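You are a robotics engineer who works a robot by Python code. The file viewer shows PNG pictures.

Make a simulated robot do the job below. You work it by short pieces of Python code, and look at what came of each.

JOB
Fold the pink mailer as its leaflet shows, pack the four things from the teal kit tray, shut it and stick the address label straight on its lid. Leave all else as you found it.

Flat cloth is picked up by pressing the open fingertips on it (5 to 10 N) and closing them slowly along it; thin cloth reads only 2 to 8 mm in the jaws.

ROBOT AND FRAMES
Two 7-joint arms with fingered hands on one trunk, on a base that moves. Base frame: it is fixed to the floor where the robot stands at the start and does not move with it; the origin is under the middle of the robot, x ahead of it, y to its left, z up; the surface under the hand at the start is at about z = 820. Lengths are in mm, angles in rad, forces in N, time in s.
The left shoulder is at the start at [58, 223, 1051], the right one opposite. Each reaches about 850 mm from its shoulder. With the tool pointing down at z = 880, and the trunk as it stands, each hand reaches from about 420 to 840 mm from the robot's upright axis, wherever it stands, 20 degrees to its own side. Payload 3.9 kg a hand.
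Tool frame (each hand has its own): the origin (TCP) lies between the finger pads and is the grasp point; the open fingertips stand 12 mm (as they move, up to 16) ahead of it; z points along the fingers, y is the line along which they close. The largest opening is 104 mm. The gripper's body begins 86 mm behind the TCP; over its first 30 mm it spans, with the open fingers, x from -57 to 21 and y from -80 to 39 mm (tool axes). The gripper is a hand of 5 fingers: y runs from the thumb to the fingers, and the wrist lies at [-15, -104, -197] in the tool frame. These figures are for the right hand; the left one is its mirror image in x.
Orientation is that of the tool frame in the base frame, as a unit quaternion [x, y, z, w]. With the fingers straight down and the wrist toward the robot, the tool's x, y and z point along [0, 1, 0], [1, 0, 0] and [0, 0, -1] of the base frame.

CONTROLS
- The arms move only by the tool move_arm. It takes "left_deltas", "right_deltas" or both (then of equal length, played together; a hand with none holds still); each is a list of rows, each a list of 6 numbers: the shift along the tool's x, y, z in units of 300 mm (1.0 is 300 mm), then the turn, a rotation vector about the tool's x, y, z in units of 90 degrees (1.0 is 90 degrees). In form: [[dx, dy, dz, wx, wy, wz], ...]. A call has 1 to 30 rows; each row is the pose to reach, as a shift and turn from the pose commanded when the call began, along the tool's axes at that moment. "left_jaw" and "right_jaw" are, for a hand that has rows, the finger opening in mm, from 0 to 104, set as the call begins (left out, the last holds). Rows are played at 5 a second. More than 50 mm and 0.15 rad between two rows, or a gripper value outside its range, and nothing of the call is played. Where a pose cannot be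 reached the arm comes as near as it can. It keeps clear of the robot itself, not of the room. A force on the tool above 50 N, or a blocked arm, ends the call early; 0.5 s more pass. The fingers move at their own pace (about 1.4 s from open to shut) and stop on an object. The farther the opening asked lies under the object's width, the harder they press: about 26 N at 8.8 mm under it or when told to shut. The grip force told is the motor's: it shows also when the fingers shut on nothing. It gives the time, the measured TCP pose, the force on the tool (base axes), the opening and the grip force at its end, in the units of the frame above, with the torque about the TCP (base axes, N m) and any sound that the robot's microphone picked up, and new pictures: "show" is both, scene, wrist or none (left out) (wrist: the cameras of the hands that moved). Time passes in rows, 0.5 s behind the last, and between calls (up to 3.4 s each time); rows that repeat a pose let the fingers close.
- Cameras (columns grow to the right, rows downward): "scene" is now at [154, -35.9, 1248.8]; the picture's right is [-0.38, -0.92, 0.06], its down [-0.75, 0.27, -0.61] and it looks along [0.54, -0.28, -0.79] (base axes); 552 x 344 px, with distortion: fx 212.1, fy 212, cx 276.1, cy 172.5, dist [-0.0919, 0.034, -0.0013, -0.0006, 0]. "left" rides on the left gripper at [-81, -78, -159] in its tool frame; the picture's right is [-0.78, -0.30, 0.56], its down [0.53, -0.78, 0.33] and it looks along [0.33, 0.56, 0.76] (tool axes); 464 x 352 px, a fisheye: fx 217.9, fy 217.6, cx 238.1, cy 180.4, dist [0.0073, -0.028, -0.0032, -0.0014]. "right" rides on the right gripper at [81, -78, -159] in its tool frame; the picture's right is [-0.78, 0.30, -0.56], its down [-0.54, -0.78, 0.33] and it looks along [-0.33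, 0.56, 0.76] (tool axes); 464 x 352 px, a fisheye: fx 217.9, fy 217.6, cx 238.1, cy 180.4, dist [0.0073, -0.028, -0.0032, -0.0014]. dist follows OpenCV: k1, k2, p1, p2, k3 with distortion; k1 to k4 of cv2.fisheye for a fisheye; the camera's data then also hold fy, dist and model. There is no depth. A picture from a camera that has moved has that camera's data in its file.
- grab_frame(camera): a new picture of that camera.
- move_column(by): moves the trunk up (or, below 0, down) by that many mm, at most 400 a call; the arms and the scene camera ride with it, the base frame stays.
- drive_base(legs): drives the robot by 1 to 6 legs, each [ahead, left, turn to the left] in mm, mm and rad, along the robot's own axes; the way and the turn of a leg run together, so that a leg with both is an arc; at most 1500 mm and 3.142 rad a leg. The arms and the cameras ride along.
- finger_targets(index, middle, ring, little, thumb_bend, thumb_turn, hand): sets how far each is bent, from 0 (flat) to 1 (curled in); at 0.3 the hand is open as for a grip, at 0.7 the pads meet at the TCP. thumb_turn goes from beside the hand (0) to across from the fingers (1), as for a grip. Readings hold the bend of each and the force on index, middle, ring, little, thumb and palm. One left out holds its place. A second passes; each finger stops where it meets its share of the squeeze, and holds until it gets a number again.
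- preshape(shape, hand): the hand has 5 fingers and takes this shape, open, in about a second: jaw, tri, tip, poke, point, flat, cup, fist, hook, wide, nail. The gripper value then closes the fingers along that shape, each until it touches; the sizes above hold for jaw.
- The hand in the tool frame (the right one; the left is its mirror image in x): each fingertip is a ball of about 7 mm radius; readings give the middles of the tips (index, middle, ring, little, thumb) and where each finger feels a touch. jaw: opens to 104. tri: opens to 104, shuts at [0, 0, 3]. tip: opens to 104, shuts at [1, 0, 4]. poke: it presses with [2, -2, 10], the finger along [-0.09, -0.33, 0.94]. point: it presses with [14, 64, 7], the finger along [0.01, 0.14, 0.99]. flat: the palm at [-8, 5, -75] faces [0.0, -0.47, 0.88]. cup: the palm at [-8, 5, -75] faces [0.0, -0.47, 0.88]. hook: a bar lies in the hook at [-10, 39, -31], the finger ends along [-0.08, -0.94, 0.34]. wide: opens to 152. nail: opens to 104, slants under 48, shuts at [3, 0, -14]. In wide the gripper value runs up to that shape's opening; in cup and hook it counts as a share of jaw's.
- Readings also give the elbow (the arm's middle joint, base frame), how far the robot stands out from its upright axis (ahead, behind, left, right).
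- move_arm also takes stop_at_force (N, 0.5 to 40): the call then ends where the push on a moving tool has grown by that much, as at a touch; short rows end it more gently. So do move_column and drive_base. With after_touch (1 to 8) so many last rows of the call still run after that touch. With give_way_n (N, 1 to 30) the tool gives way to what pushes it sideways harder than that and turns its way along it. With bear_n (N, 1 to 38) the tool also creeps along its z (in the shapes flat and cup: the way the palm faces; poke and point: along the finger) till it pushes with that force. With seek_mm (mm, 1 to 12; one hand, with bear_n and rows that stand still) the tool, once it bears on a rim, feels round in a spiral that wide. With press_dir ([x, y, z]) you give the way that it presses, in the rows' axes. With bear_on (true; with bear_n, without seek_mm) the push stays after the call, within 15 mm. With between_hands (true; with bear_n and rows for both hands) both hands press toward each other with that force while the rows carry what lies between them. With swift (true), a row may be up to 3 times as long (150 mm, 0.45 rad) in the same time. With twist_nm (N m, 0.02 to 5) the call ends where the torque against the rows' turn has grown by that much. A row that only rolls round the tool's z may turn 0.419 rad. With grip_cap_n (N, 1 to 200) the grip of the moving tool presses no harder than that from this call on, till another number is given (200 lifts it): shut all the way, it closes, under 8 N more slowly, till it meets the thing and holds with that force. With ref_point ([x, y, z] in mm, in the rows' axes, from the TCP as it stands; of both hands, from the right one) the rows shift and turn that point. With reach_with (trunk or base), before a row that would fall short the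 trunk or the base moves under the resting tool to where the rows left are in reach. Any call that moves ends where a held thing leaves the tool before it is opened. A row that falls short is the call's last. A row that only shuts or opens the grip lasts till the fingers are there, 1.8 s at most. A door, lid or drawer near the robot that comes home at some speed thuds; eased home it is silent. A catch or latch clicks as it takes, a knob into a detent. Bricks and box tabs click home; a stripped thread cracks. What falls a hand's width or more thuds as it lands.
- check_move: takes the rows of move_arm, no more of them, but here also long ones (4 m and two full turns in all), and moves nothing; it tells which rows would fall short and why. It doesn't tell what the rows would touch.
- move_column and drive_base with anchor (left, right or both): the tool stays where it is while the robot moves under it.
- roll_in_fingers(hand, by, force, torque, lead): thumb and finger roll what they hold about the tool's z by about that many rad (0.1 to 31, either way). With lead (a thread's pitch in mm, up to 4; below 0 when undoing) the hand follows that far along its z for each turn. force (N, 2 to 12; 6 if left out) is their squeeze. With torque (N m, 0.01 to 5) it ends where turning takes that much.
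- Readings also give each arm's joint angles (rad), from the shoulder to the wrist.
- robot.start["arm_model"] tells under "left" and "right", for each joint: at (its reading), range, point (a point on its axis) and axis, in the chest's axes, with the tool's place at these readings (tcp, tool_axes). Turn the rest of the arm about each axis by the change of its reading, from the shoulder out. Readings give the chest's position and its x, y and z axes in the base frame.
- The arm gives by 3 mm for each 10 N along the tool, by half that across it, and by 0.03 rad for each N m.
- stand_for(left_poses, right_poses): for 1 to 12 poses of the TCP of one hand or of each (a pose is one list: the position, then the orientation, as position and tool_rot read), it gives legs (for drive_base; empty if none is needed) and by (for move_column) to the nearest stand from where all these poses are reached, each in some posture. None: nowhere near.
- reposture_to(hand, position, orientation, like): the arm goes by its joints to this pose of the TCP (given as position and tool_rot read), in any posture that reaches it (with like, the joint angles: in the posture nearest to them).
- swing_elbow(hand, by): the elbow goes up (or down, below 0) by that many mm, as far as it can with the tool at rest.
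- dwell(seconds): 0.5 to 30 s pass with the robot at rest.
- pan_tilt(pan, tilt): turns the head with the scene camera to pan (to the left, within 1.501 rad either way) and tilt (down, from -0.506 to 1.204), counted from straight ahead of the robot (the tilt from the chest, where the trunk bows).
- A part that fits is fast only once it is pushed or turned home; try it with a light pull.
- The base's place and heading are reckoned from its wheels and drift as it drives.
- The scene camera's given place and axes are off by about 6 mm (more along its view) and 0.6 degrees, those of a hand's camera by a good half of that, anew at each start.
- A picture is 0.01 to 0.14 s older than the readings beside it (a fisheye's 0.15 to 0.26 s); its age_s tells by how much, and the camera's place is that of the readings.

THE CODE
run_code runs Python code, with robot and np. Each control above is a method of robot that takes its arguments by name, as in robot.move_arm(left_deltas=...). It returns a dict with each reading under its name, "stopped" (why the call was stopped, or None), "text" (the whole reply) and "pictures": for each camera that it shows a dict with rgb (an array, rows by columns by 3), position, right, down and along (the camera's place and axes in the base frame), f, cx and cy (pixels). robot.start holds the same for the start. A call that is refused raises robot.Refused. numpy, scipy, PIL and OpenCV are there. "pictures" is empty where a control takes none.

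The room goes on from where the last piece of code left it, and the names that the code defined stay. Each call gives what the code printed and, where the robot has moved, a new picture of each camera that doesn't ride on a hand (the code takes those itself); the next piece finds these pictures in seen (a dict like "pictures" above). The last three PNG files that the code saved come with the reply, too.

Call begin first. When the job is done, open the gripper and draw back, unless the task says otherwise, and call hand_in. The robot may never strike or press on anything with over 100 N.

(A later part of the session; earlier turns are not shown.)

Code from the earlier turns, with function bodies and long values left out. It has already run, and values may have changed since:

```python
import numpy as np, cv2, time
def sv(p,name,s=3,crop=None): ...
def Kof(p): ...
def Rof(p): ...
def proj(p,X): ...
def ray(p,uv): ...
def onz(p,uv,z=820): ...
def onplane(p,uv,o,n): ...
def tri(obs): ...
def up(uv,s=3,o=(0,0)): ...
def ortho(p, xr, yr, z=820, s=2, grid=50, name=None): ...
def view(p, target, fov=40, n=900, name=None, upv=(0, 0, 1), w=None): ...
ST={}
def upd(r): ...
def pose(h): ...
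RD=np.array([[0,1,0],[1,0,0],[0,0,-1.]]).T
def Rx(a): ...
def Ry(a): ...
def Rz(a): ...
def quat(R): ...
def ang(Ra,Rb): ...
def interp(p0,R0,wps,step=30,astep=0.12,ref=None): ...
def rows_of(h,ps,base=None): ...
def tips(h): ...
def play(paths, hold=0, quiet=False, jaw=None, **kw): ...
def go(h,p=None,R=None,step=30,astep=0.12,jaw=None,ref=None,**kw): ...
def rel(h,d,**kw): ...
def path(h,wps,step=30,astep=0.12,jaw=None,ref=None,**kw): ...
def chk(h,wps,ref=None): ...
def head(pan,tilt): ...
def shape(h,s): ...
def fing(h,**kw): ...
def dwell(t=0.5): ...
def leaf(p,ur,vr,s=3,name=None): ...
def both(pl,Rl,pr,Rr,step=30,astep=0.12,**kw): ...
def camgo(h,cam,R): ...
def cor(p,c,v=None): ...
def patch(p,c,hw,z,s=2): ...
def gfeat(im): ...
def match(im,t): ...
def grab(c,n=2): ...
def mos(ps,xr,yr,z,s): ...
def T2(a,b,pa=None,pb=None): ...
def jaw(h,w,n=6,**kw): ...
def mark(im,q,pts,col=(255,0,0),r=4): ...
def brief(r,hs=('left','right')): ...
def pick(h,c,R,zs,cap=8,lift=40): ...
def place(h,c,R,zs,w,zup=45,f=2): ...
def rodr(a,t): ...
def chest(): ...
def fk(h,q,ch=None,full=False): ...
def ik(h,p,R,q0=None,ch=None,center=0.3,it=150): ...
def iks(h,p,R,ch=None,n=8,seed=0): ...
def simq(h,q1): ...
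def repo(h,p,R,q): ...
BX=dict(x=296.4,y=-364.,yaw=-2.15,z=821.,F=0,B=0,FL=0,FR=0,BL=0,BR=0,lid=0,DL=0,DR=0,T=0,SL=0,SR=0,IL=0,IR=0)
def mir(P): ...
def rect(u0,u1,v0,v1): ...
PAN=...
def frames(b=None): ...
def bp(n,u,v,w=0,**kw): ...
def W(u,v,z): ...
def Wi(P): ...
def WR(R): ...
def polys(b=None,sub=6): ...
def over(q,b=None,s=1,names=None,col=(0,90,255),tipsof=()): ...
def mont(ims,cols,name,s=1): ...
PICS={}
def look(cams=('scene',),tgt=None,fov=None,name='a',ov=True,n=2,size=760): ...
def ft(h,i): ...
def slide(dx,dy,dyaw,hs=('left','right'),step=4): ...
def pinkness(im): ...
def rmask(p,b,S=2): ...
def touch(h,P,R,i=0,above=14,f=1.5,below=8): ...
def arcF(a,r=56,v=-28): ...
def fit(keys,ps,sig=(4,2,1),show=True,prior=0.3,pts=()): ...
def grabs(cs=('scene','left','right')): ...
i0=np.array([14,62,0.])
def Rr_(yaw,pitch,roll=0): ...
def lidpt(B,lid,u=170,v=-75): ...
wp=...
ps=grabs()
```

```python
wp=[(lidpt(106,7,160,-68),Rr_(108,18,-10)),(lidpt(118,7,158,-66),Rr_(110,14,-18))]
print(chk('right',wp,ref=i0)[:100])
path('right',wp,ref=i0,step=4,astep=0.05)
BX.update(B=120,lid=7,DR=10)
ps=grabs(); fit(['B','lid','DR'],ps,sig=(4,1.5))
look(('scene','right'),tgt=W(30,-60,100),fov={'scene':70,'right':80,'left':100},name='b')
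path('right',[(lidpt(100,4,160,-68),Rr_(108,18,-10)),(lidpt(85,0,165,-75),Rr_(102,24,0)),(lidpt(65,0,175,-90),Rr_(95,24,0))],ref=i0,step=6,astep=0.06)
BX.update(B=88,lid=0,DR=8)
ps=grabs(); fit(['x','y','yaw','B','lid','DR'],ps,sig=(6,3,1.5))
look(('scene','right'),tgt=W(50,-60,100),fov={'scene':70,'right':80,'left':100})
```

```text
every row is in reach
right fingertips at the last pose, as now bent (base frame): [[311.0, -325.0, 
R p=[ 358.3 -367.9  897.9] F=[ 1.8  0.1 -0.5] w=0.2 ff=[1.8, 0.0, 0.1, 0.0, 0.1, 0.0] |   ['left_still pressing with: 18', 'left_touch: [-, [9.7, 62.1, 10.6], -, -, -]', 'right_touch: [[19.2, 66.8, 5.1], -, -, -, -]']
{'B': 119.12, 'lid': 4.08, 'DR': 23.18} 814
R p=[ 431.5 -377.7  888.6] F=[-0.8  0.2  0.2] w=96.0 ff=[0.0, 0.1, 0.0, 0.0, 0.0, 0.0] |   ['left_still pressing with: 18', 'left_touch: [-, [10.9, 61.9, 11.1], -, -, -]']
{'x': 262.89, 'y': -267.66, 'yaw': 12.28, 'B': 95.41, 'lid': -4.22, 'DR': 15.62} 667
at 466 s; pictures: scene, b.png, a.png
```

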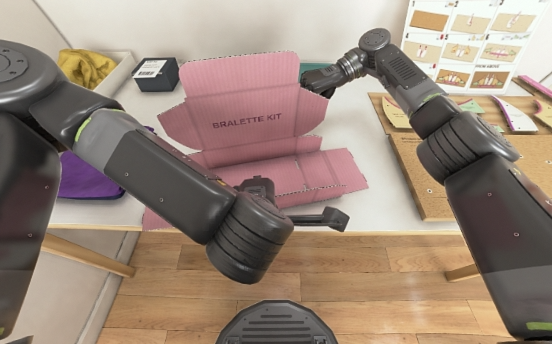

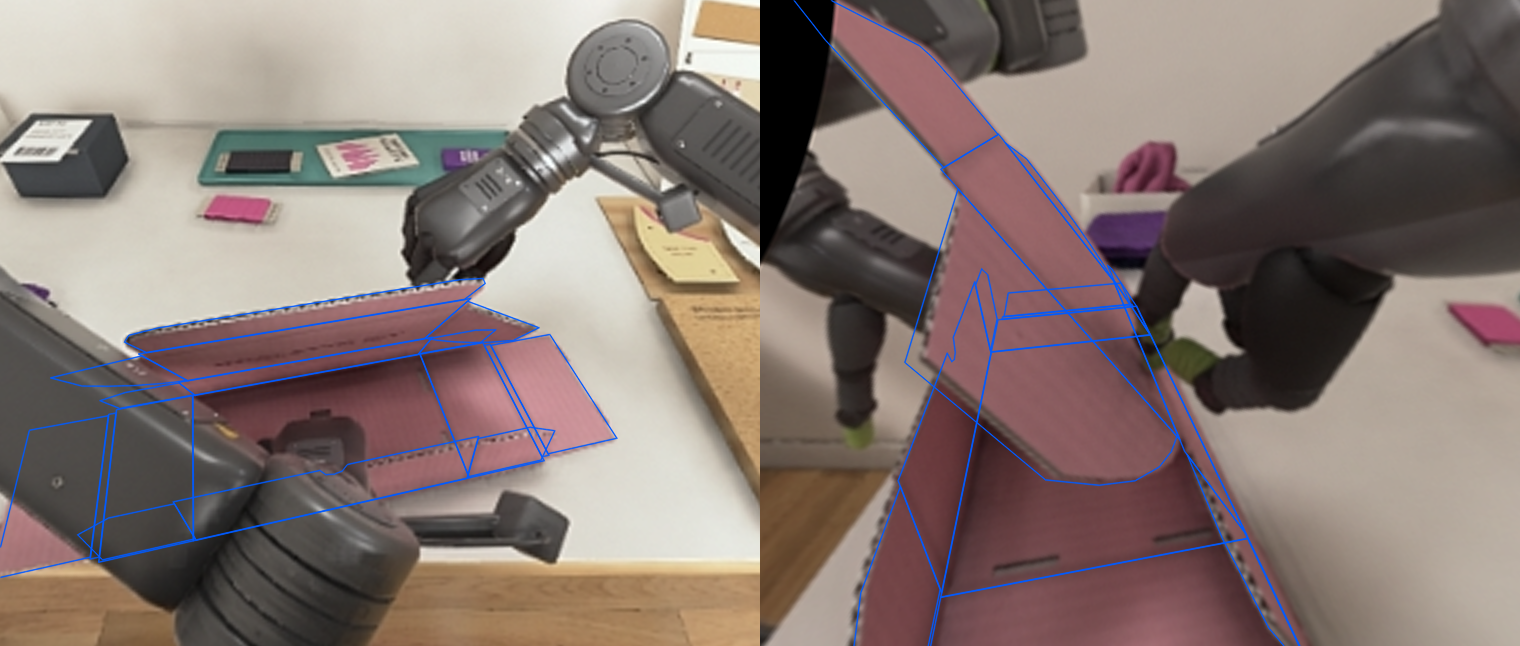

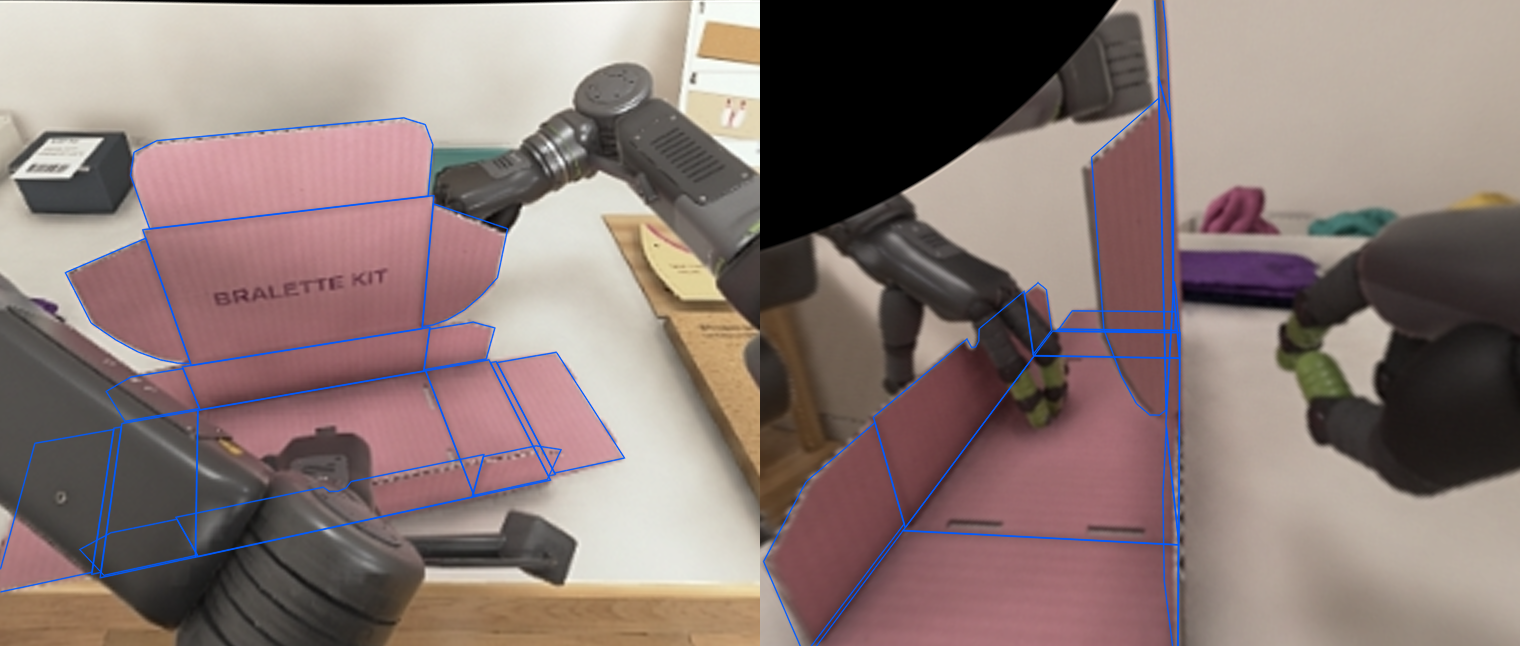

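```python
lib7=r'''
from scipy.spatial import cKDTree
from matplotlib.path import Path as MPath
'''
lib7=r'''
from scipy.spatial import cKDTree
MCP=[(10,36,-80),(-9,39,-80),(-27,34,-84),(-44,24,-90)]
def chain(pts,rs,name): return [(name+str(i),pts[i],pts[i+1],rs[i]) for i in range(len(pts)-1)]
COMMON=[('palm',m,(m[0]*0.6-5,-45,-128),14) for m in MCP]+[('heel',(-4,-38,-120),(-26,-38,-120),18),('flange',(-15,-58,-140),(-15,-80,-166),33),('wrist',(-15,-104,-197),(-15,-104,-197),55),('cam',(86,-87,-171),(86,-87,-171),26),('boom',(10,-85,-172),(86,-87,-171),11)]
FR_=(9.5,8.5,7)
def curled(k,t): m=np.array(MCP[k]); return chain([MCP[k],(t[0],m[1]-12,m[2]+44),(t[0],t[1]+6,t[2]+19),t],FR_,'f%d_'%k)
HM={'point':chain([MCP[0],(13,56,-42),(14,60,-18),(14,62,0)],FR_,'i')+curled(1,(-10,-7,-58))+curled(2,(-24,-10,-63))+curled(3,(-37,-9,-67))+chain([(5,-25,-98),(14,-20,-48),(19,11,-25),(18,31,-27)],(15,10,8),'t')}
def jawm(w,tri=False):
    o=w/2+7; C=[]
    for k,(x,z) in enumerate([(6,4),(-11,4),(-28,0),(-42,-13)]):
        if tri and k>=2: C+=curled(k,[0,0,(-25,-7,-55),(-36,-8,-61)][k]); continue
        if tri: x=(9,-9)[k]
        m=np.array(MCP[k],float); t=np.array([x,o,z]); d=t-m; L=np.linalg.norm(d); nrm=np.array([0,d[2],-d[1]])/L
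        C+=chain([m,m+d*0.5+nrm*9,m+d*0.79+nrm*6,t],FR_,'f%d_'%k)
    C+=chain([(0,-25,-98),(0,-25-o*0.48,-52),(0,-10-o*0.85,-15),(0,-o,3)],(15,10,8),'t')
    return C
def hsph(h,model,p,R):
    C=(HM[model] if isinstance(model,str) else model)+COMMON; P=[];rr=[];nm=[]
    for n,a,b,r in C:
        a=np.array(a,float);b=np.array(b,float);k=int(np.linalg.norm(b-a)/5)+2
        for t in np.linspace(0,1,k): P.append(a+(b-a)*t);rr.append(r);nm.append(n)
    P=np.array(P)
    if h=='left': P[:,0]*=-1
    return p+P@R.T,np.array(rr),nm
_PS={}
for n in PAN:
    P=np.array(PAN[n][3],np.float32); lo=P.min(0);hi=P.max(0)
    g=[(a,b) for a in np.linspace(lo[0],hi[0],int((hi[0]-lo[0])/3)+2) for b in np.linspace(lo[1],hi[1],int((hi[1]-lo[1])/3)+2) if cv2.pointPolygonTest(P,(float(a),float(b)),True)>-0.8]
    _PS[n]=np.c_[np.array(g),np.zeros(len(g))]
_PT={n:cKDTree(_PS[n]) for n in PAN}
def clear(h,model,p,R,b=None,thr=8,ref=None):
    p=np.asarray(p,float)-(0 if ref is None else R@np.asarray(ref,float))
    S,rr,nm=hsph(h,model,p,R); T=frames({**BX,**(b or {})}); out={}
    for n in PAN:
        d=_PT[n].query((S-T[n][1])@T[n][0])[0]-rr-1
        for i in np.where(d<thr)[0]: out[nm[i],n]=min(out.get((nm[i],n),99),d[i])
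    d=S[:,2]-rr-820-np.where((S[:,1]<-625)|((S[:,1]>10)&(S[:,0]<480)&(S[:,0]>200)),35,0)+np.where(S[:,0]+rr<150,200,0)
    for i in np.where(d<thr)[0]: out[nm[i],'table']=min(out.get((nm[i],'table'),99),d[i])
    return ' '.join(f'{a}/{b}:{v:.0f}' for (a,b),v in sorted(out.items(),key=lambda t:t[1]))
def hh(ml,pl,Rl,mr,pr,Rr):
    A,ra,na=hsph('left',ml,pl,Rl);B,rb,nb=hsph('right',mr,pr,Rr)
    D=np.linalg.norm(A[:,None]-B[None],axis=2)-ra[:,None]-rb[None]; i,j=np.unravel_index(D.argmin(),D.shape); return f'hands {na[i]}/{nb[j]}:{D[i,j]:.0f}'
def drawhand(im,q,h,model):
    p,R=pose(h)
    for n,a,b,r in (HM[model] if isinstance(model,str) else model)+COMMON:
        P=np.array([a,b],float)
        if h=='left': P[:,0]*=-1
        P=p+P@R.T; d=(P-q['position'])@q['along']
        if d.min()<60: continue
        uv=proj(q,P).round().astype(int); cv2.line(im,tuple(uv[0]),tuple(uv[1]),(255,255,0),1)
        for k in (0,1): cv2.circle(im,tuple(uv[k]),int(r*q['f']/d[k]),(0,255,255),1)
    return im
'''
open('lib7.py','w').write(lib7); exec(lib7)
BX.update(B=91,lid=0,DR=14)
q=view(PICS['right'],W(50,-60,80),fov=90,n=800,w=1300)
sv(drawhand(drawhand(q['rgb'].copy(),q,'right','point'),q,'left',jawm(104)),'a',1)
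q=view(PICS['scene'],W(50,-130,80),fov=75,n=800,w=1100)
sv(drawhand(drawhand(q['rgb'].copy(),q,'right','point'),q,'left',jawm(104)),'b',1)
```

```text
at 466 s; pictures: a.png, b.png
```

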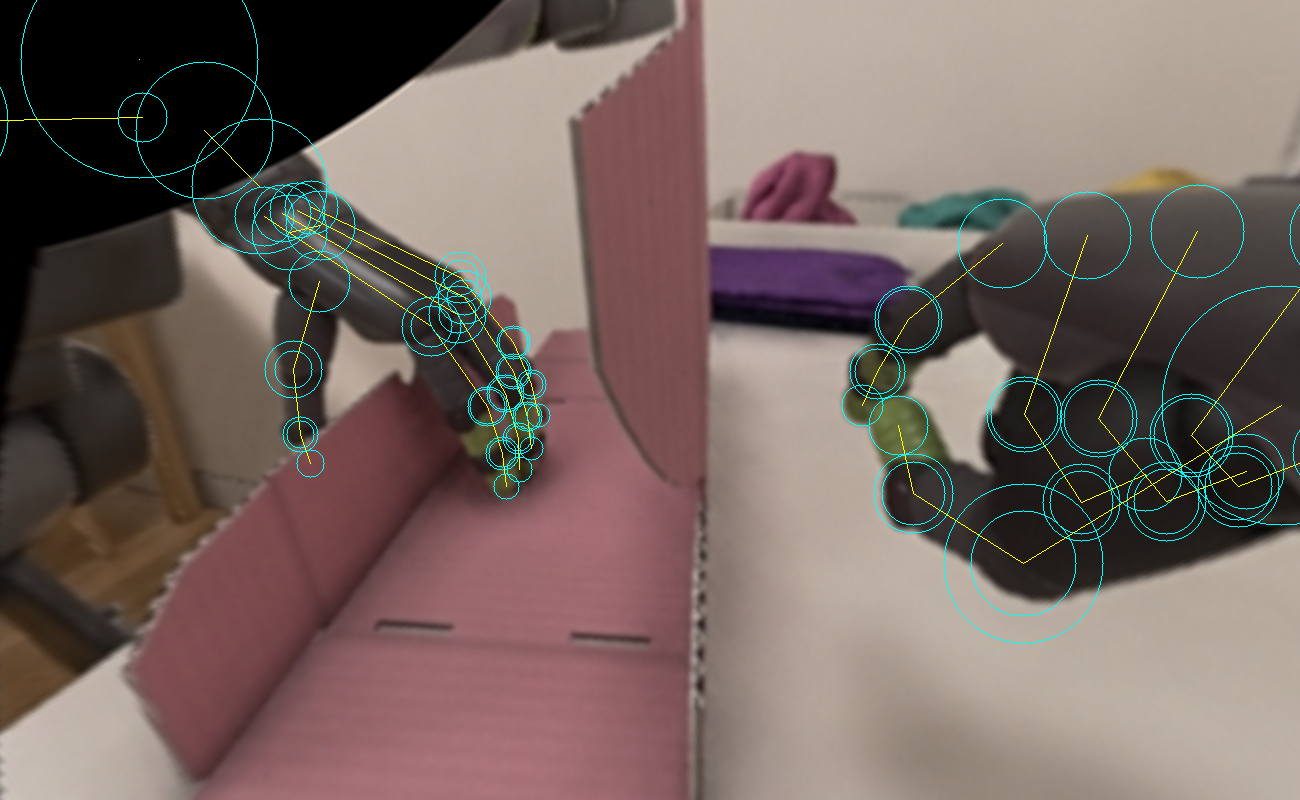

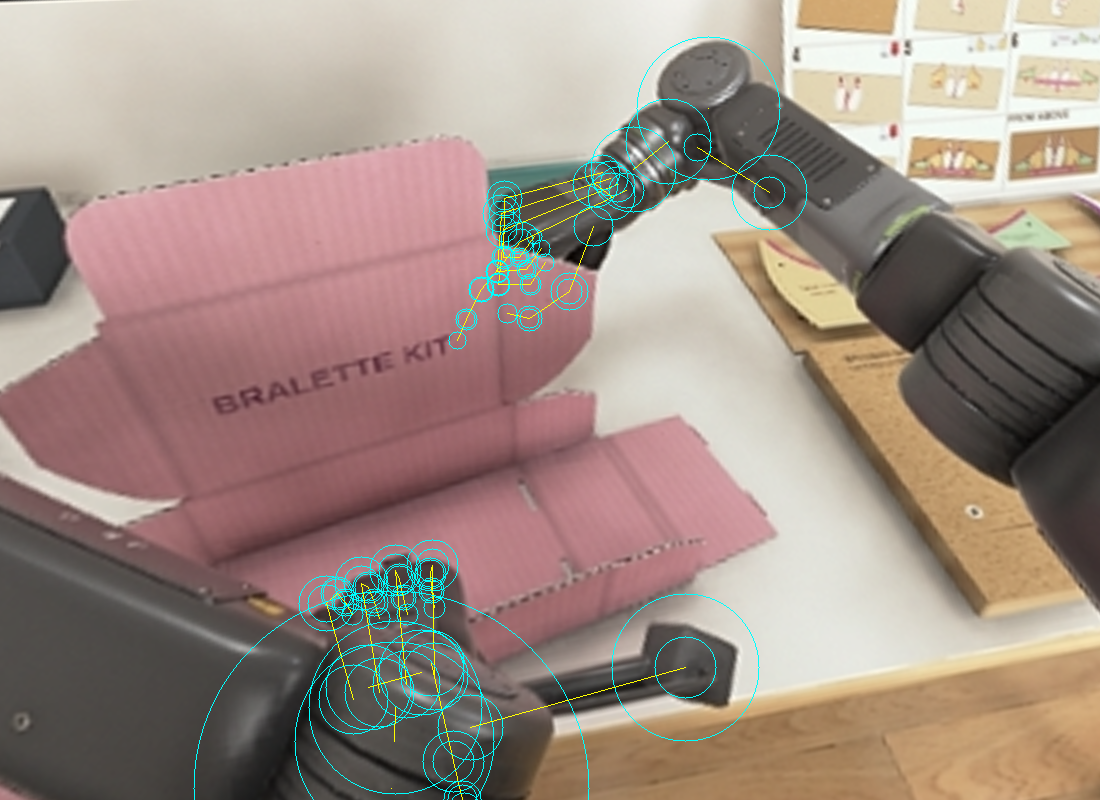

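```python
def earpt(e,a,r=48,z=46,w=-8):
    sg=1 if e[1]=='L' else -1; su=1 if e[0]=='B' else -1
    return bp(e,su*(71.5+z),sg*(110.5+r),w,**{e:a})
planBR=[(-20,52,85,5),(0,52,78,0),(20,52,72,-5),(40,50,62,-10),(60,48,52,-12),(80,48,45,-12),(100,48,42,-12),(118,48,42,-12)]
for a,r,yw,pt in planBR:
    P=earpt('BR',a,r);R=Rr_(yw,pt)
    print(a,np.round(Wi(P)),clear('right','point',P,R,{'BR':max(a,0)},ref=i0),hh(jawm(104),*pose('left'),'point',P-R@i0,R))
planFR=[(-20,48,65,-12),(0,48,65,-12),(30,48,65,-12),(60,48,62,-12),(90,48,60,-12),(118,48,58,-12)]
for a,r,yw,pt in planFR:
    P=earpt('FR',a,r);R=Rr_(yw,pt)
    print(a,np.round(Wi(P)),clear('right','point',P,R,{'BR':88,'FR':max(a,0)},ref=i0),hh(jawm(104),*pose('left'),'point',P-R@i0,R))
print(chk('right',[(W(140,-170,90),Rr_(88,15))]+[(earpt('BR',a,r),Rr_(yw,pt)) for a,r,yw,pt in planBR]+[(earpt('FR',a,r),Rr_(yw,pt)) for a,r,yw,pt in planFR],ref=i0)[:300])
```

```text
-20 [  96. -157.   49.]  hands f0_1/i2:172
0 [  79. -162.   49.] i1/BR:-0 i2/BR:-0 hands f0_1/i2:166
20 [  60. -162.   49.] i1/BR:-0 i2/BR:0 palm/DR:7 hands f0_0/i1:155
40 [  45. -154.   49.] i1/BR:-1 palm/DR:-1 i2/BR:0 i0/DR:3 f1_0/DR:4 hands f0_0/i1:140
60 [  33. -141.   48.] palm/DR:-7 f1_0/DR:-2 i1/BR:-2 i2/BR:-0 f2_0/DR:4 hands cam/cam:110
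80 [  25. -127.   48.] palm/DR:-6 i1/BR:-2 f2_0/DR:-2 i2/BR:-1 hands cam/cam:83
100 [  22. -110.   48.] palm/DR:-6 i1/BR:-3 i2/BR:-1 f3_0/DR:-1 f2_0/DR:5 hands cam/cam:67
118 [ 25. -95.  48.] palm/DR:-8 f3_0/DR:-3 i1/BR:-3 i2/BR:-2 f2_0/DR:6 hands cam/cam:63
-20 [ -97. -153.   48.]  hands cam/palm:95
0 [ -81. -158.   49.] i1/FR:-2 i2/FR:-1 hands cam/palm:110
30 [ -56. -156.   50.] i1/FR:-3 i2/FR:-1 hands palm/i0:115
60 [ -36. -141.   50.] i1/FR:-2 i2/FR:-1 hands cam/cam:101
90 [ -25. -118.   51.] i1/FR:-2 i2/FR:-1 hands cam/cam:81
118 [-27. -95.  51.] i1/FR:-1 i2/FR:-0 hands palm/i0:60
every row is in reach
right fingertips at the last pose, as now bent (base frame): [[259.0, -366.0, 871.0], [260.0, -427.0, 941.0], [275.0, -433.0, 947.0], [286.0, -436.0, 951.0], [245.0, -389.0, 904.0]]
at 468 s; pictures: scene
```

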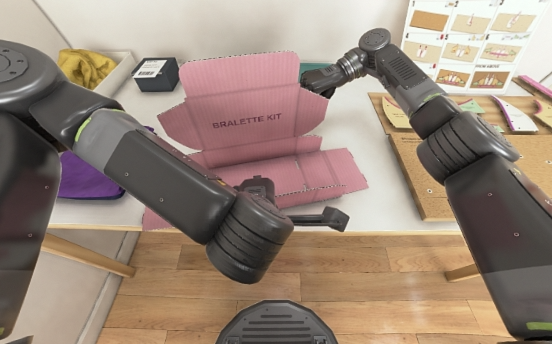

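```python
def minclear(h,model,P,R,b,ref,skip=()):
    p=np.asarray(P,float)-R@ref
    S,rr,nm=hsph(h,model,p,R); T=frames({**BX,**b}); best=99; nm=np.array(nm)
    for n in PAN:
        d=_PT[n].query((S-T[n][1])@T[n][0])[0]-rr-1
        for a,pn in skip:
            if pn==n: d[nm==a]=99
        best=min(best,d.min())
    return best
for a in (20,40,60,80,100,118):
    P=earpt('BR',a,51); print(a)
    for pt in (-8,0,8):
        print('  ',pt,[round(minclear('right','point',P,Rr_(yw,pt),{'BR':a},i0,[('i1','BR'),('i2','BR')])) for yw in (20,30,40,50,60,70)])
print(hh(jawm(104),*pose('left'),'point',P-Rr_(30,0)@i0,Rr_(30,0)))
```

```text
20
   -8 [-3, -2, -1, 0, 1, 2]
   0 [8, 9, 10, 10, 11, 12]
   8 [16, 16, 15, 15, 16, 17]
40
   -8 [9, 7, 6, 4, 2, 1]
   0 [16, 16, 16, 14, 12, 10]
   8 [15, 15, 16, 17, 18, 20]
60
   -8 [14, 10, 6, 1, -3, -7]
   0 [16, 17, 17, 12, 7, 3]
   8 [16, 17, 18, 20, 19, 14]
80
   -8 [15, 13, 6, -2, -9, -14]
   0 [17, 17, 17, 10, 2, -6]
   8 [6, 15, 20, 20, 14, 6]
100
   -8 [15, 15, 5, -5, -13, -10]
   0 [17, 17, 16, 7, -3, -8]
   8 [4, 8, 17, 16, 7, -3]
118
   -8 [15, 11, 1, -8, -13, -14]
   0 [17, 17, 10, -2, -12, -13]
   8 [6, 10, 17, 8, -5, -10]
hands cam/cam:17
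at 468 s; pictures: none, as the robot has not moved
```

```python
planBR=[(-20,52,80,8),(0,52,75,8),(20,52,68,8),(40,51,60,7),(60,51,50,6),(80,51,44,4),(100,51,42,3),(116,51,42,3)]
print(hh(jawm(104),*pose('left'),'point',earpt('BR',116,51)-Rr_(42,3)@i0,Rr_(42,3)))
path('right',[(W(140,-175,80),Rr_(88,15)),(earpt('BR',-20,52),Rr_(80,8))],ref=i0,step=15,quiet=True)
def dense(plan,f,n=2):
    out=[]
    for A,B in zip(plan[:-1],plan[1:]):
        for t in np.arange(1,n+1)/n: out.append(f(*(np.array(A)*(1-t)+np.array(B)*t)))
    return out
path('right',dense(planBR,lambda a,r,yw,pt:(earpt('BR',a,r),Rr_(yw,pt))),ref=i0,step=6,astep=0.06)
print(Wi(tips('right')[0]))
BX['BR']=114
look(('scene','right'),tgt=W(30,-110,40),fov={'scene':45,'right':60,'left':100},name='b')
path('right',[(earpt('BR',95,51),Rr_(42,3)),(earpt('BR',70,51),Rr_(46,5)),(W(0,-170,60),Rr_(55,5))],ref=i0,step=8)
BX['BR']=85
look(('scene','right'),tgt=W(30,-110,40),fov={'scene':45,'right':60,'left':100})
```

```text
hands cam/cam:40
R p=[ 281.9 -417.4  865.6] F=[ 6.6 -7.5  0.8] w=96.2 ff=[8.6, 0.0, 0.0, 0.0, 0.0, 0.3] |   ['left_still pressing with: 18', 'left_touch: [-, [8.8, 62.8, 11.0], -, -, -]', 'right_touch: [[15.9, 60.6, 0.9], -, -, -, -]']
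[  26.387 -101.527   50.047]
R p=[ 287.8 -492.9  874.8] F=[-0.6  0.2 -0.7] w=0.2 ff=[0.1, 0.0, 0.0, 0.0, 0.0, 0.1] |   ['left_still pressing with: 18', 'left_touch: [-, [11.2, 62.5, 11.6], -, -, -]']
at 486 s; pictures: scene, b.png, a.png
```

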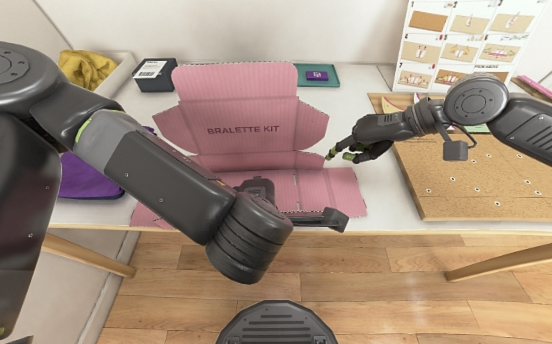

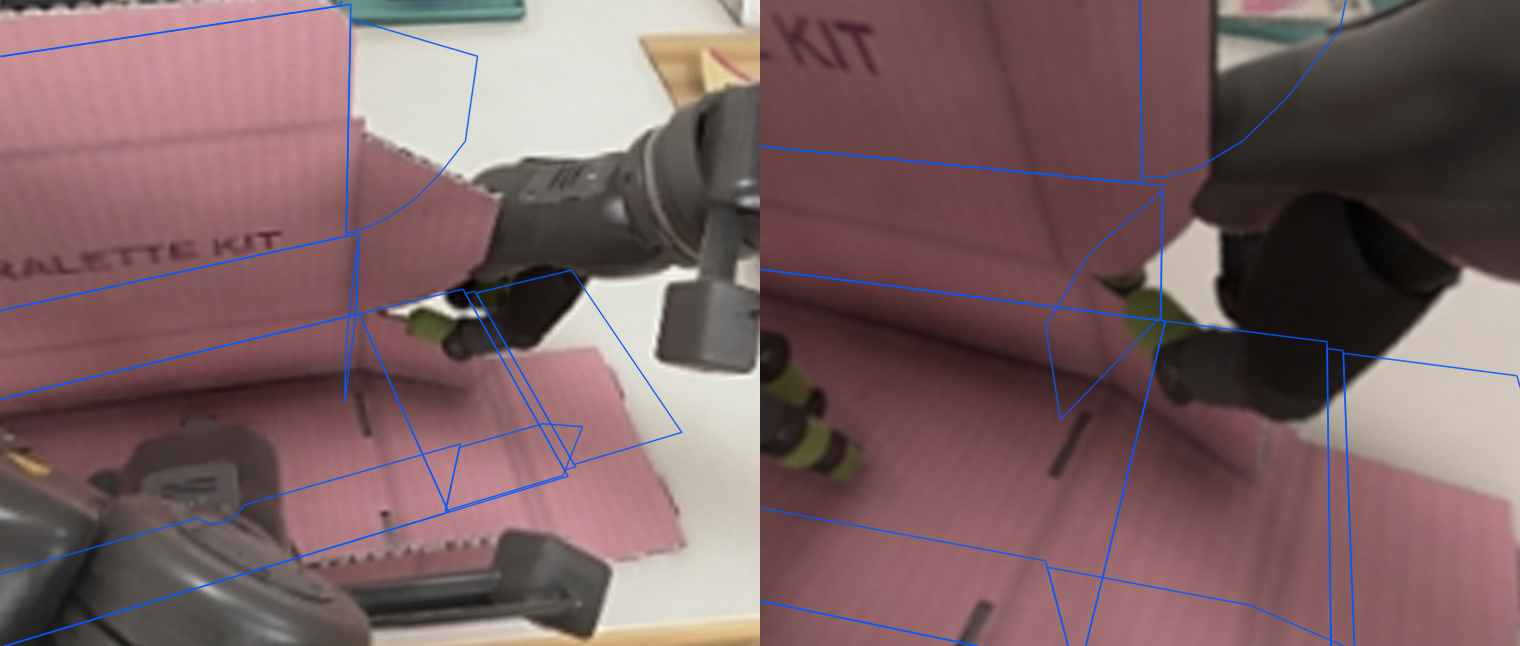

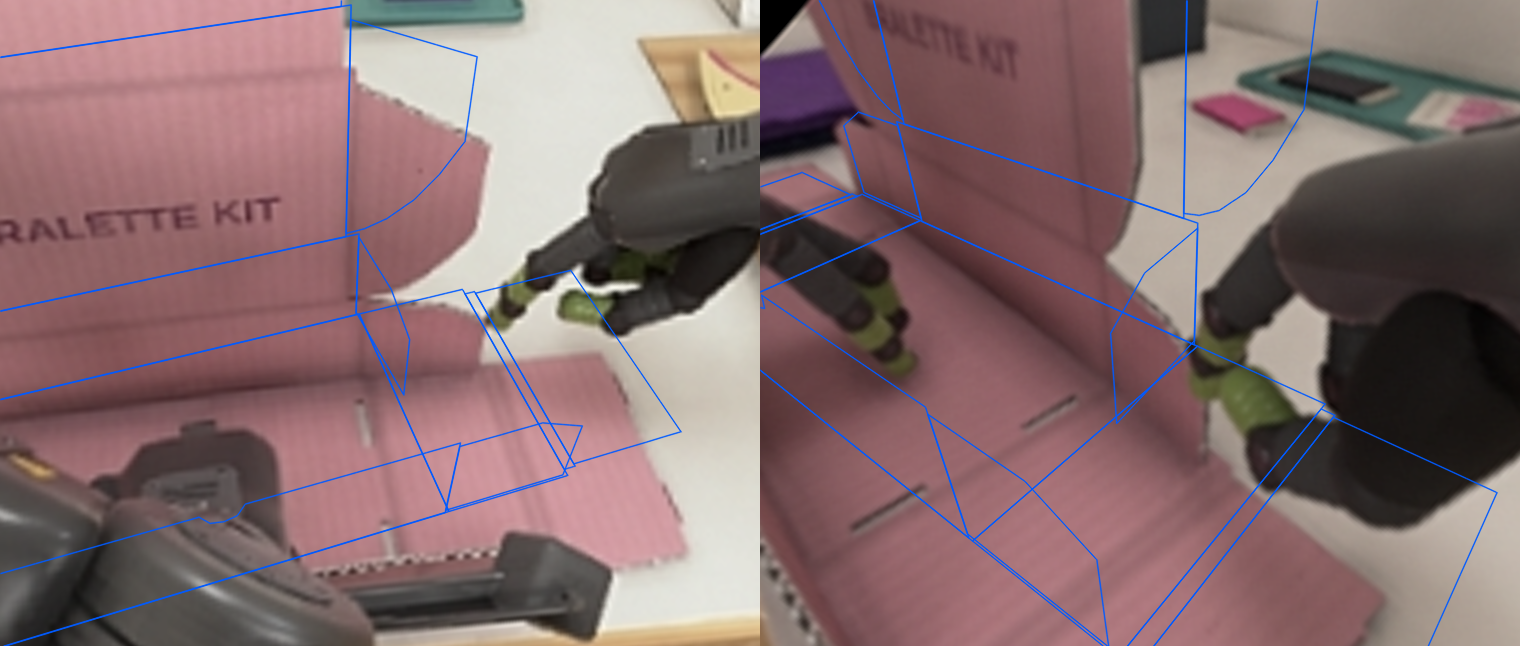

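```python
go('right',W(0,-200,90),Rr_(75,20),ref=i0,quiet=True)
BX.update(x=258,y=-272,yaw=-3,B=92,BR=5,lid=0,DR=14)
ps=grabs(); fit(['x','y','yaw','B','DR','BR','F'],ps,sig=(8,4,1.5))
look(('scene','right','left'),tgt=W(20,-40,50),fov={'scene':70,'right':80,'left':100})
```

```text
{'x': 230.97, 'y': -252.45, 'yaw': 3.23, 'B': 91.45, 'DR': 16.1, 'BR': 9.25, 'F': 88.11} 483
at 493 s; pictures: scene, a.png
```

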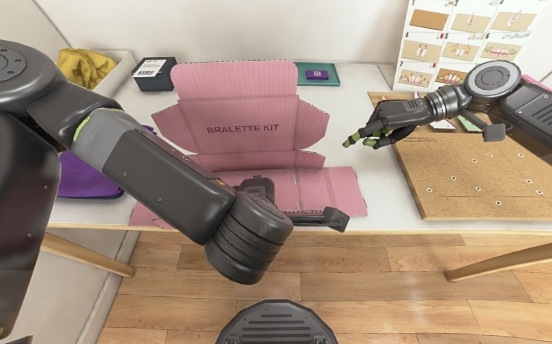

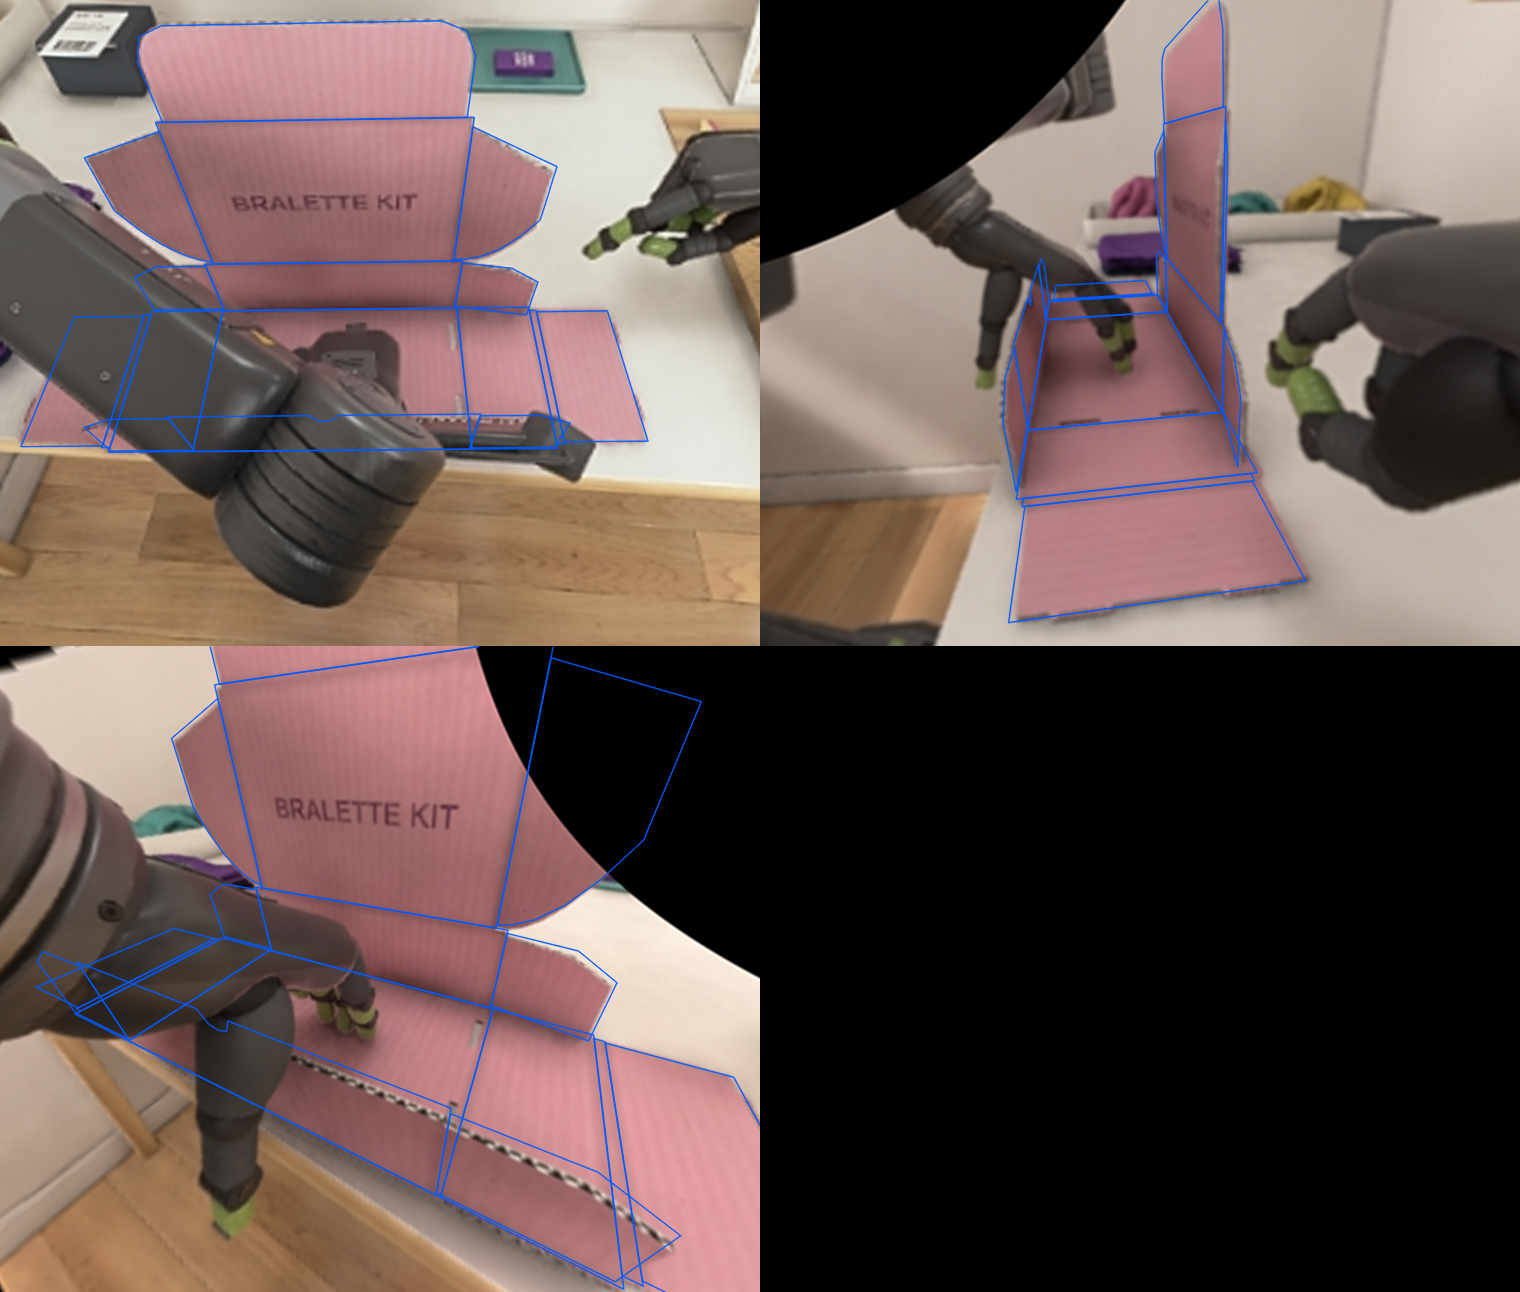

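```python
lib8=r'''
from scipy.ndimage import map_coordinates
FREE={'F':[((-138,108),(-138,12)),((-138,-12),(-138,-108))],
'FL':[((-135,112),(-135,153)),((-135,153),(-121,177.5)),((-121,177.5),(-78,177.5))],
'BL':[((137,112),(137,153)),((137,153),(123,177.5)),((123,177.5),(78,177.5))],
'DL':[((165,139),(182,151)),((182,151),(203,162)),((203,162),(252,162)),((252,162),(272,103))],
'T':[((341,77),(341,-77)),((281,98.5),(320,98.5)),((281,-98.5),(320,-98.5))],
'SL':[((-71.5,115),(-71.5,181)),((71.5,115),(71.5,181))],
'IL':[((-66,189),(-66,254)),((66,189),(66,254)),((-66,254.5),(66,254.5))]}
for k in ('FL','BL','DL','SL','IL'): FREE[k[0]+'R']=[((a[0],-a[1]),(b[0],-b[1])) for a,b in FREE[k]]
KIDS={'F':['F','FL','FR'],'B':['BL','BR'],'lid':['DL','DR','T'],'SL':['SL','IL'],'SR':['SR','IR']}
def edgemap(p):
    g=np.log(p['rgb'].astype(np.float32)[...,1]+10); pk,wt=pinkness(p['rgb'])
    G=np.hypot(cv2.Sobel(g,cv2.CV_32F,1,0),cv2.Sobel(g,cv2.CV_32F,0,1))
    near=cv2.dilate(pk,np.ones((5,5),np.uint8))
    big=cv2.dilate(cv2.morphologyEx((1-wt).astype(np.uint8),cv2.MORPH_OPEN,np.ones((9,9),np.uint8)),np.ones((5,5),np.uint8))
    return cv2.GaussianBlur(np.minimum(G,0.9)*near*(1-big),(0,0),0.8)
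def scan(key,ps,rng=15,names=None,show=True):
    Es=[edgemap(p) for p in ps]; A=BX[key]+np.arange(-rng,rng+.01,0.5); S=[]
    for a in A:
        T=frames({**BX,key:a}); P=[]
        for n in names or KIDS.get(key,[key]):
            for e0,e1 in FREE[n]:
                e0=np.array(e0,float);e1=np.array(e1,float);t=np.linspace(0,1,int(np.linalg.norm(e1-e0)/3)+2)[:,None]
                P.append(T[n][1]+np.c_[e0+(e1-e0)*t,0*t]@T[n][0].T)
        P=np.concatenate(P); S.append([map_coordinates(E,proj(p,P)[:,::-1].T,order=1).mean() for p,E in zip(ps,Es)])
    S=np.array(S); BX[key]=float(A[S.sum(1).argmax()])
    if show: print(key,BX[key],'per cam',A[S.argmax(0)],np.round(S.max(0)-np.median(S,0),2))
'''
open('lib8.py','w').write(lib8); exec(lib8)
for k in ['F','FR','FL','B','BR','BL','lid','DR','DL','T']: scan(k,ps)
```

```text
F 85.61 per cam [85.61 83.61 88.11] [0.09 0.2  0.18]
FR 3.5 per cam [ 3.5 -4.   3.5] [0.08 0.39 0.38]
FL 1.0 per cam [  1. -15.  11.] [0.16 0.   0.  ]
B 90.95 per cam [91.45 97.45 88.95] [0.16 0.12 0.29]
BR 9.75 per cam [11.25 22.75  6.25] [0.18 0.33 0.39]
BL -6.5 per cam [-15. -15.  -6.] [0.06 0.   0.18]
lid 0.0 per cam [ 0.5  0.  -0.5] [0.34 0.23 0.5 ]
DR 16.6 per cam [25.1 23.6 16.6] [0.2  0.02 0.5 ]
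DL 0.0 per cam [ 0.5  0.  -1. ] [0.18 0.37 0.34]
T -0.6200000000000001 per cam [ 3.38  0.88 -2.12] [0.22 0.02 0.4 ]
at 493 s; pictures: none, as the robot has not moved
```

```python
BX.update(z=821.5,F=85,FR=2,FL=0,B=91,BR=8,BL=0,T=0,DL=0,DR=16)
planBR=[(-12,52,82,8,12),(8,52,80,8,12),(25,52,75,8,12),(45,51,66,10,10),(65,51,56,10,8),(85,51,50,10,4),(100,51,48,10,0),(117,51,48,10,0)]
fBR=lambda a,r,yw,pt,ro:(earpt('BR',a,r,15),Rr_(yw,pt,ro))
for x in planBR:
    P,R=fBR(*x); print(x[0],np.round(Wi(P)),clear('right','point',P,R,{'BR':max(x[0],8)},ref=i0),hh(jawm(104),*pose('left'),'point',P-R@i0,R))
planFR=[(-15,52,88,8,-10),(2,52,88,8,-10),(30,52,85,8,-10),(60,51,80,10,-6),(90,51,75,10,0),(117,51,70,12,0)]
fFR=lambda a,r,yw,pt,ro:(earpt('FR',a,r,15),Rr_(yw,pt,ro))
for x in planFR:
    P,R=fFR(*x); print(x[0],np.round(Wi(P)),clear('right','point',P,R,{'BR':86,'FR':max(x[0],2)},ref=i0),hh(jawm(104),*pose('left'),'point',P-R@i0,R))
```

```text
-12 [  90. -160.   17.]  hands f0_1/i2:134
8 [  72. -163.   17.] i2/BR:0 i1/BR:2 i2/SR:7 i0/BR:7 hands f0_1/i2:128
25 [  57. -161.   16.] i2/BR:0 i1/BR:3 i2/SR:7 hands f0_1/i2:120
45 [  41. -152.   16.] i2/BR:0 i1/BR:3 i2/SR:7 hands f0_1/i2:106
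65 [  28. -139.   16.] i2/BR:0 i1/BR:2 i2/SR:6 i0/BR:8 hands cam/cam:78
85 [  21. -123.   16.] i2/BR:0 i1/BR:2 i2/SR:6 i0/BR:8 hands cam/cam:40
100 [  20. -110.   16.] i2/BR:0 i1/BR:3 i2/base:6 i2/SR:6 hands cam/cam:23
117 [ 22. -94.  16.] i2/BR:0 i1/BR:3 i2/base:6 hands cam/cam:8
-15 [ -94. -159.   15.] i2/table:8 hands cam/palm:83
2 [ -79. -163.   16.] i2/FR:0 i1/FR:0 i0/FR:1 hands cam/palm:91
30 [ -54. -160.   18.] i2/FR:0 i1/FR:2 i0/FR:7 hands cam/palm:99
60 [ -33. -143.   20.] i2/FR:0 i1/FR:3 hands f0_1/i2:98
90 [ -22. -119.   21.] i2/FR:0 i1/FR:4 hands f0_1/i2:71
117 [-24. -94.  21.] i2/FR:0 i1/FR:3 hands f0_1/i2:50
at 493 s; pictures: none, as the robot has not moved
```

```python
planBR=[(-12,52,82,8,12),(8,52,80,8,12),(25,52,76,8,12),(45,51,70,10,10),(65,51,64,12,8),(85,51,60,14,4),(100,51,59,15,0),(117,51,59,16,-2)]
for x in planBR[4:]:
    P,R=fBR(*x); print(x[0],np.round(Wi(P)),clear('right','point',P,R,{'BR':max(x[0],8)},ref=i0),hh(jawm(104),*pose('left'),'point',P-R@i0,R))
P,R=fBR(*planBR[0])
path('right',[(W(60,-215,60),R),(W(95,-195,40),R),(P,R)],ref=i0,step=15,quiet=True); go('right',P,R,ref=i0,quiet=True)
r=path('right',dense(planBR[:5],fBR),ref=i0,step=6,astep=0.06,stop_at_force=4)
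print(Wi(tips('right')[0])); BX['BR']=65
look(('scene','right'),tgt=W(30,-110,40),fov={'scene':45,'right':60,'left':100})
```

```text
65 [  28. -139.   16.] i2/BR:0 i1/BR:3 i2/SR:6 hands f0_1/i2:91
85 [  21. -123.   16.] i2/BR:0 i1/BR:4 i2/SR:6 hands f0_1/i2:73
100 [  20. -110.   16.] i2/BR:0 i1/BR:5 i2/base:6 i2/SR:6 hands f0_1/i2:60
117 [ 22. -94.  16.] i2/BR:0 i1/BR:6 i2/base:6 hands f0_1/i2:46
R p=[ 254.3 -451.5  826.8] F=[ 0.5 -0.5 -1.3] w=95.8 ff=[0.8, 0.1, 0.0, 0.1, 0.0, 0.1] |   ['left_still pressing with: 18', 'left_touch: [-, [10.4, 61.3, 10.6], -, -, -]', 'right_touch: [[18.3, 68.6, 4.9], -, -, -, -]']
[  28.653 -138.572   19.196]
at 503 s; pictures: scene, a.png
```

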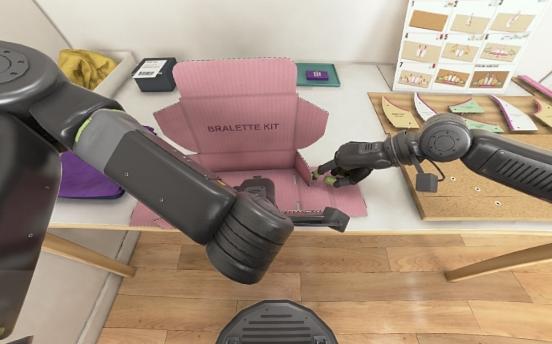

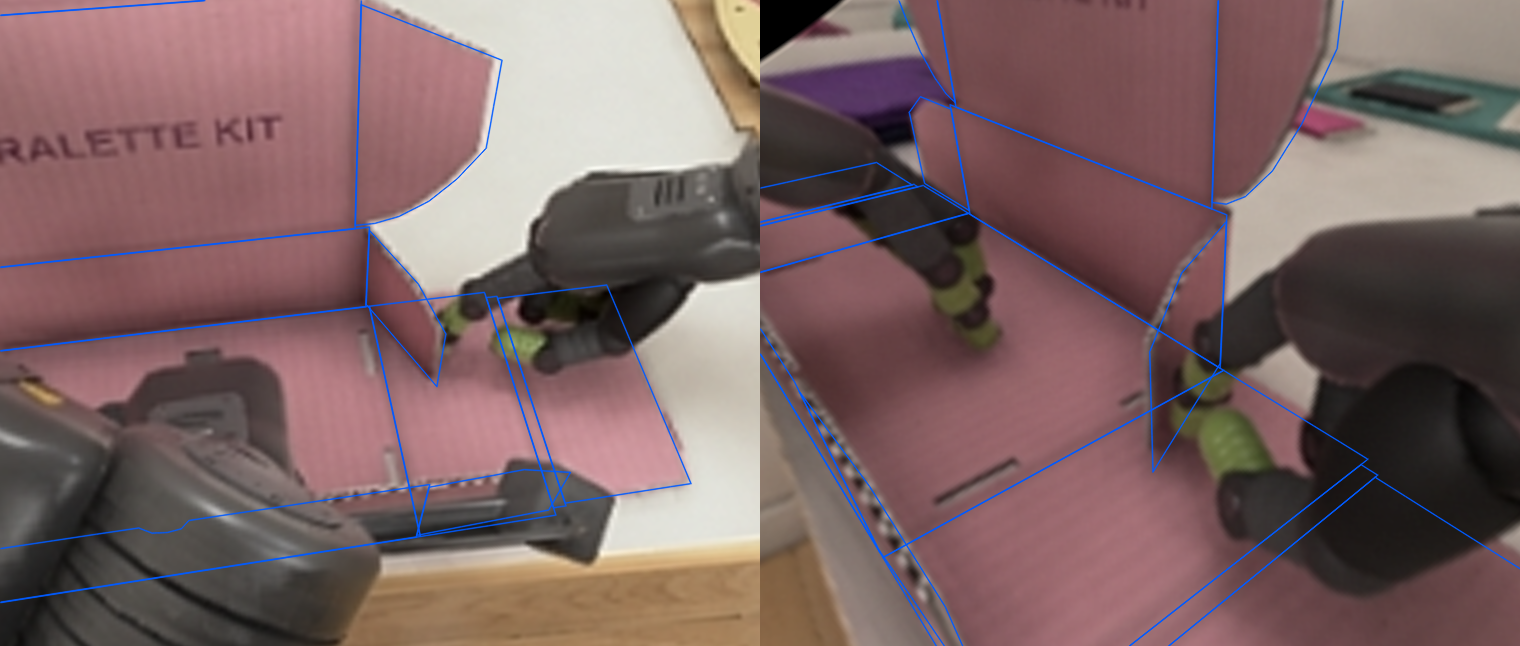

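```python
pl2=planBR[4:-1]+[(113,51,59,16,-2)]
r=path('right',dense(pl2,fBR),ref=i0,step=6,astep=0.06,stop_at_force=4); print(Wi(tips('right')[0]))
BX['BR']=113; ps=grabs(('scene','right')); scan('BR',ps)
path('right',[fBR(90,51,60,14,0),fBR(65,51,64,12,4),(W(10,-175,40),Rr_(75,12))],ref=i0,step=8,quiet=True)
BX['BR']=84; ps=grabs(); scan('BR',ps)
look(('scene','right'),tgt=W(0,-110,40),fov={'scene':45,'right':70,'left':100})
```

```text
R p=[ 244.3 -408.1  816.1] F=[ 0.5 -0.2  0.2] w=95.8 ff=[0.8, 0.0, 0.0, 0.1, 0.0, 0.0] |   ['left_still pressing with: 18', 'left_touch: [-, [10.9, 62.0, 10.8], -, -, -]', 'right_touch: [[19.0, 67.3, 4.9], -, -, -, -]']
[ 23.216 -97.39   14.253]
BR 106.5 per cam [102.  111.5] [0.13 0.11]
BR 77.0 per cam [77.  77.5 70.5] [0.3 0.4 0.3]
at 513 s; pictures: scene, a.png
```

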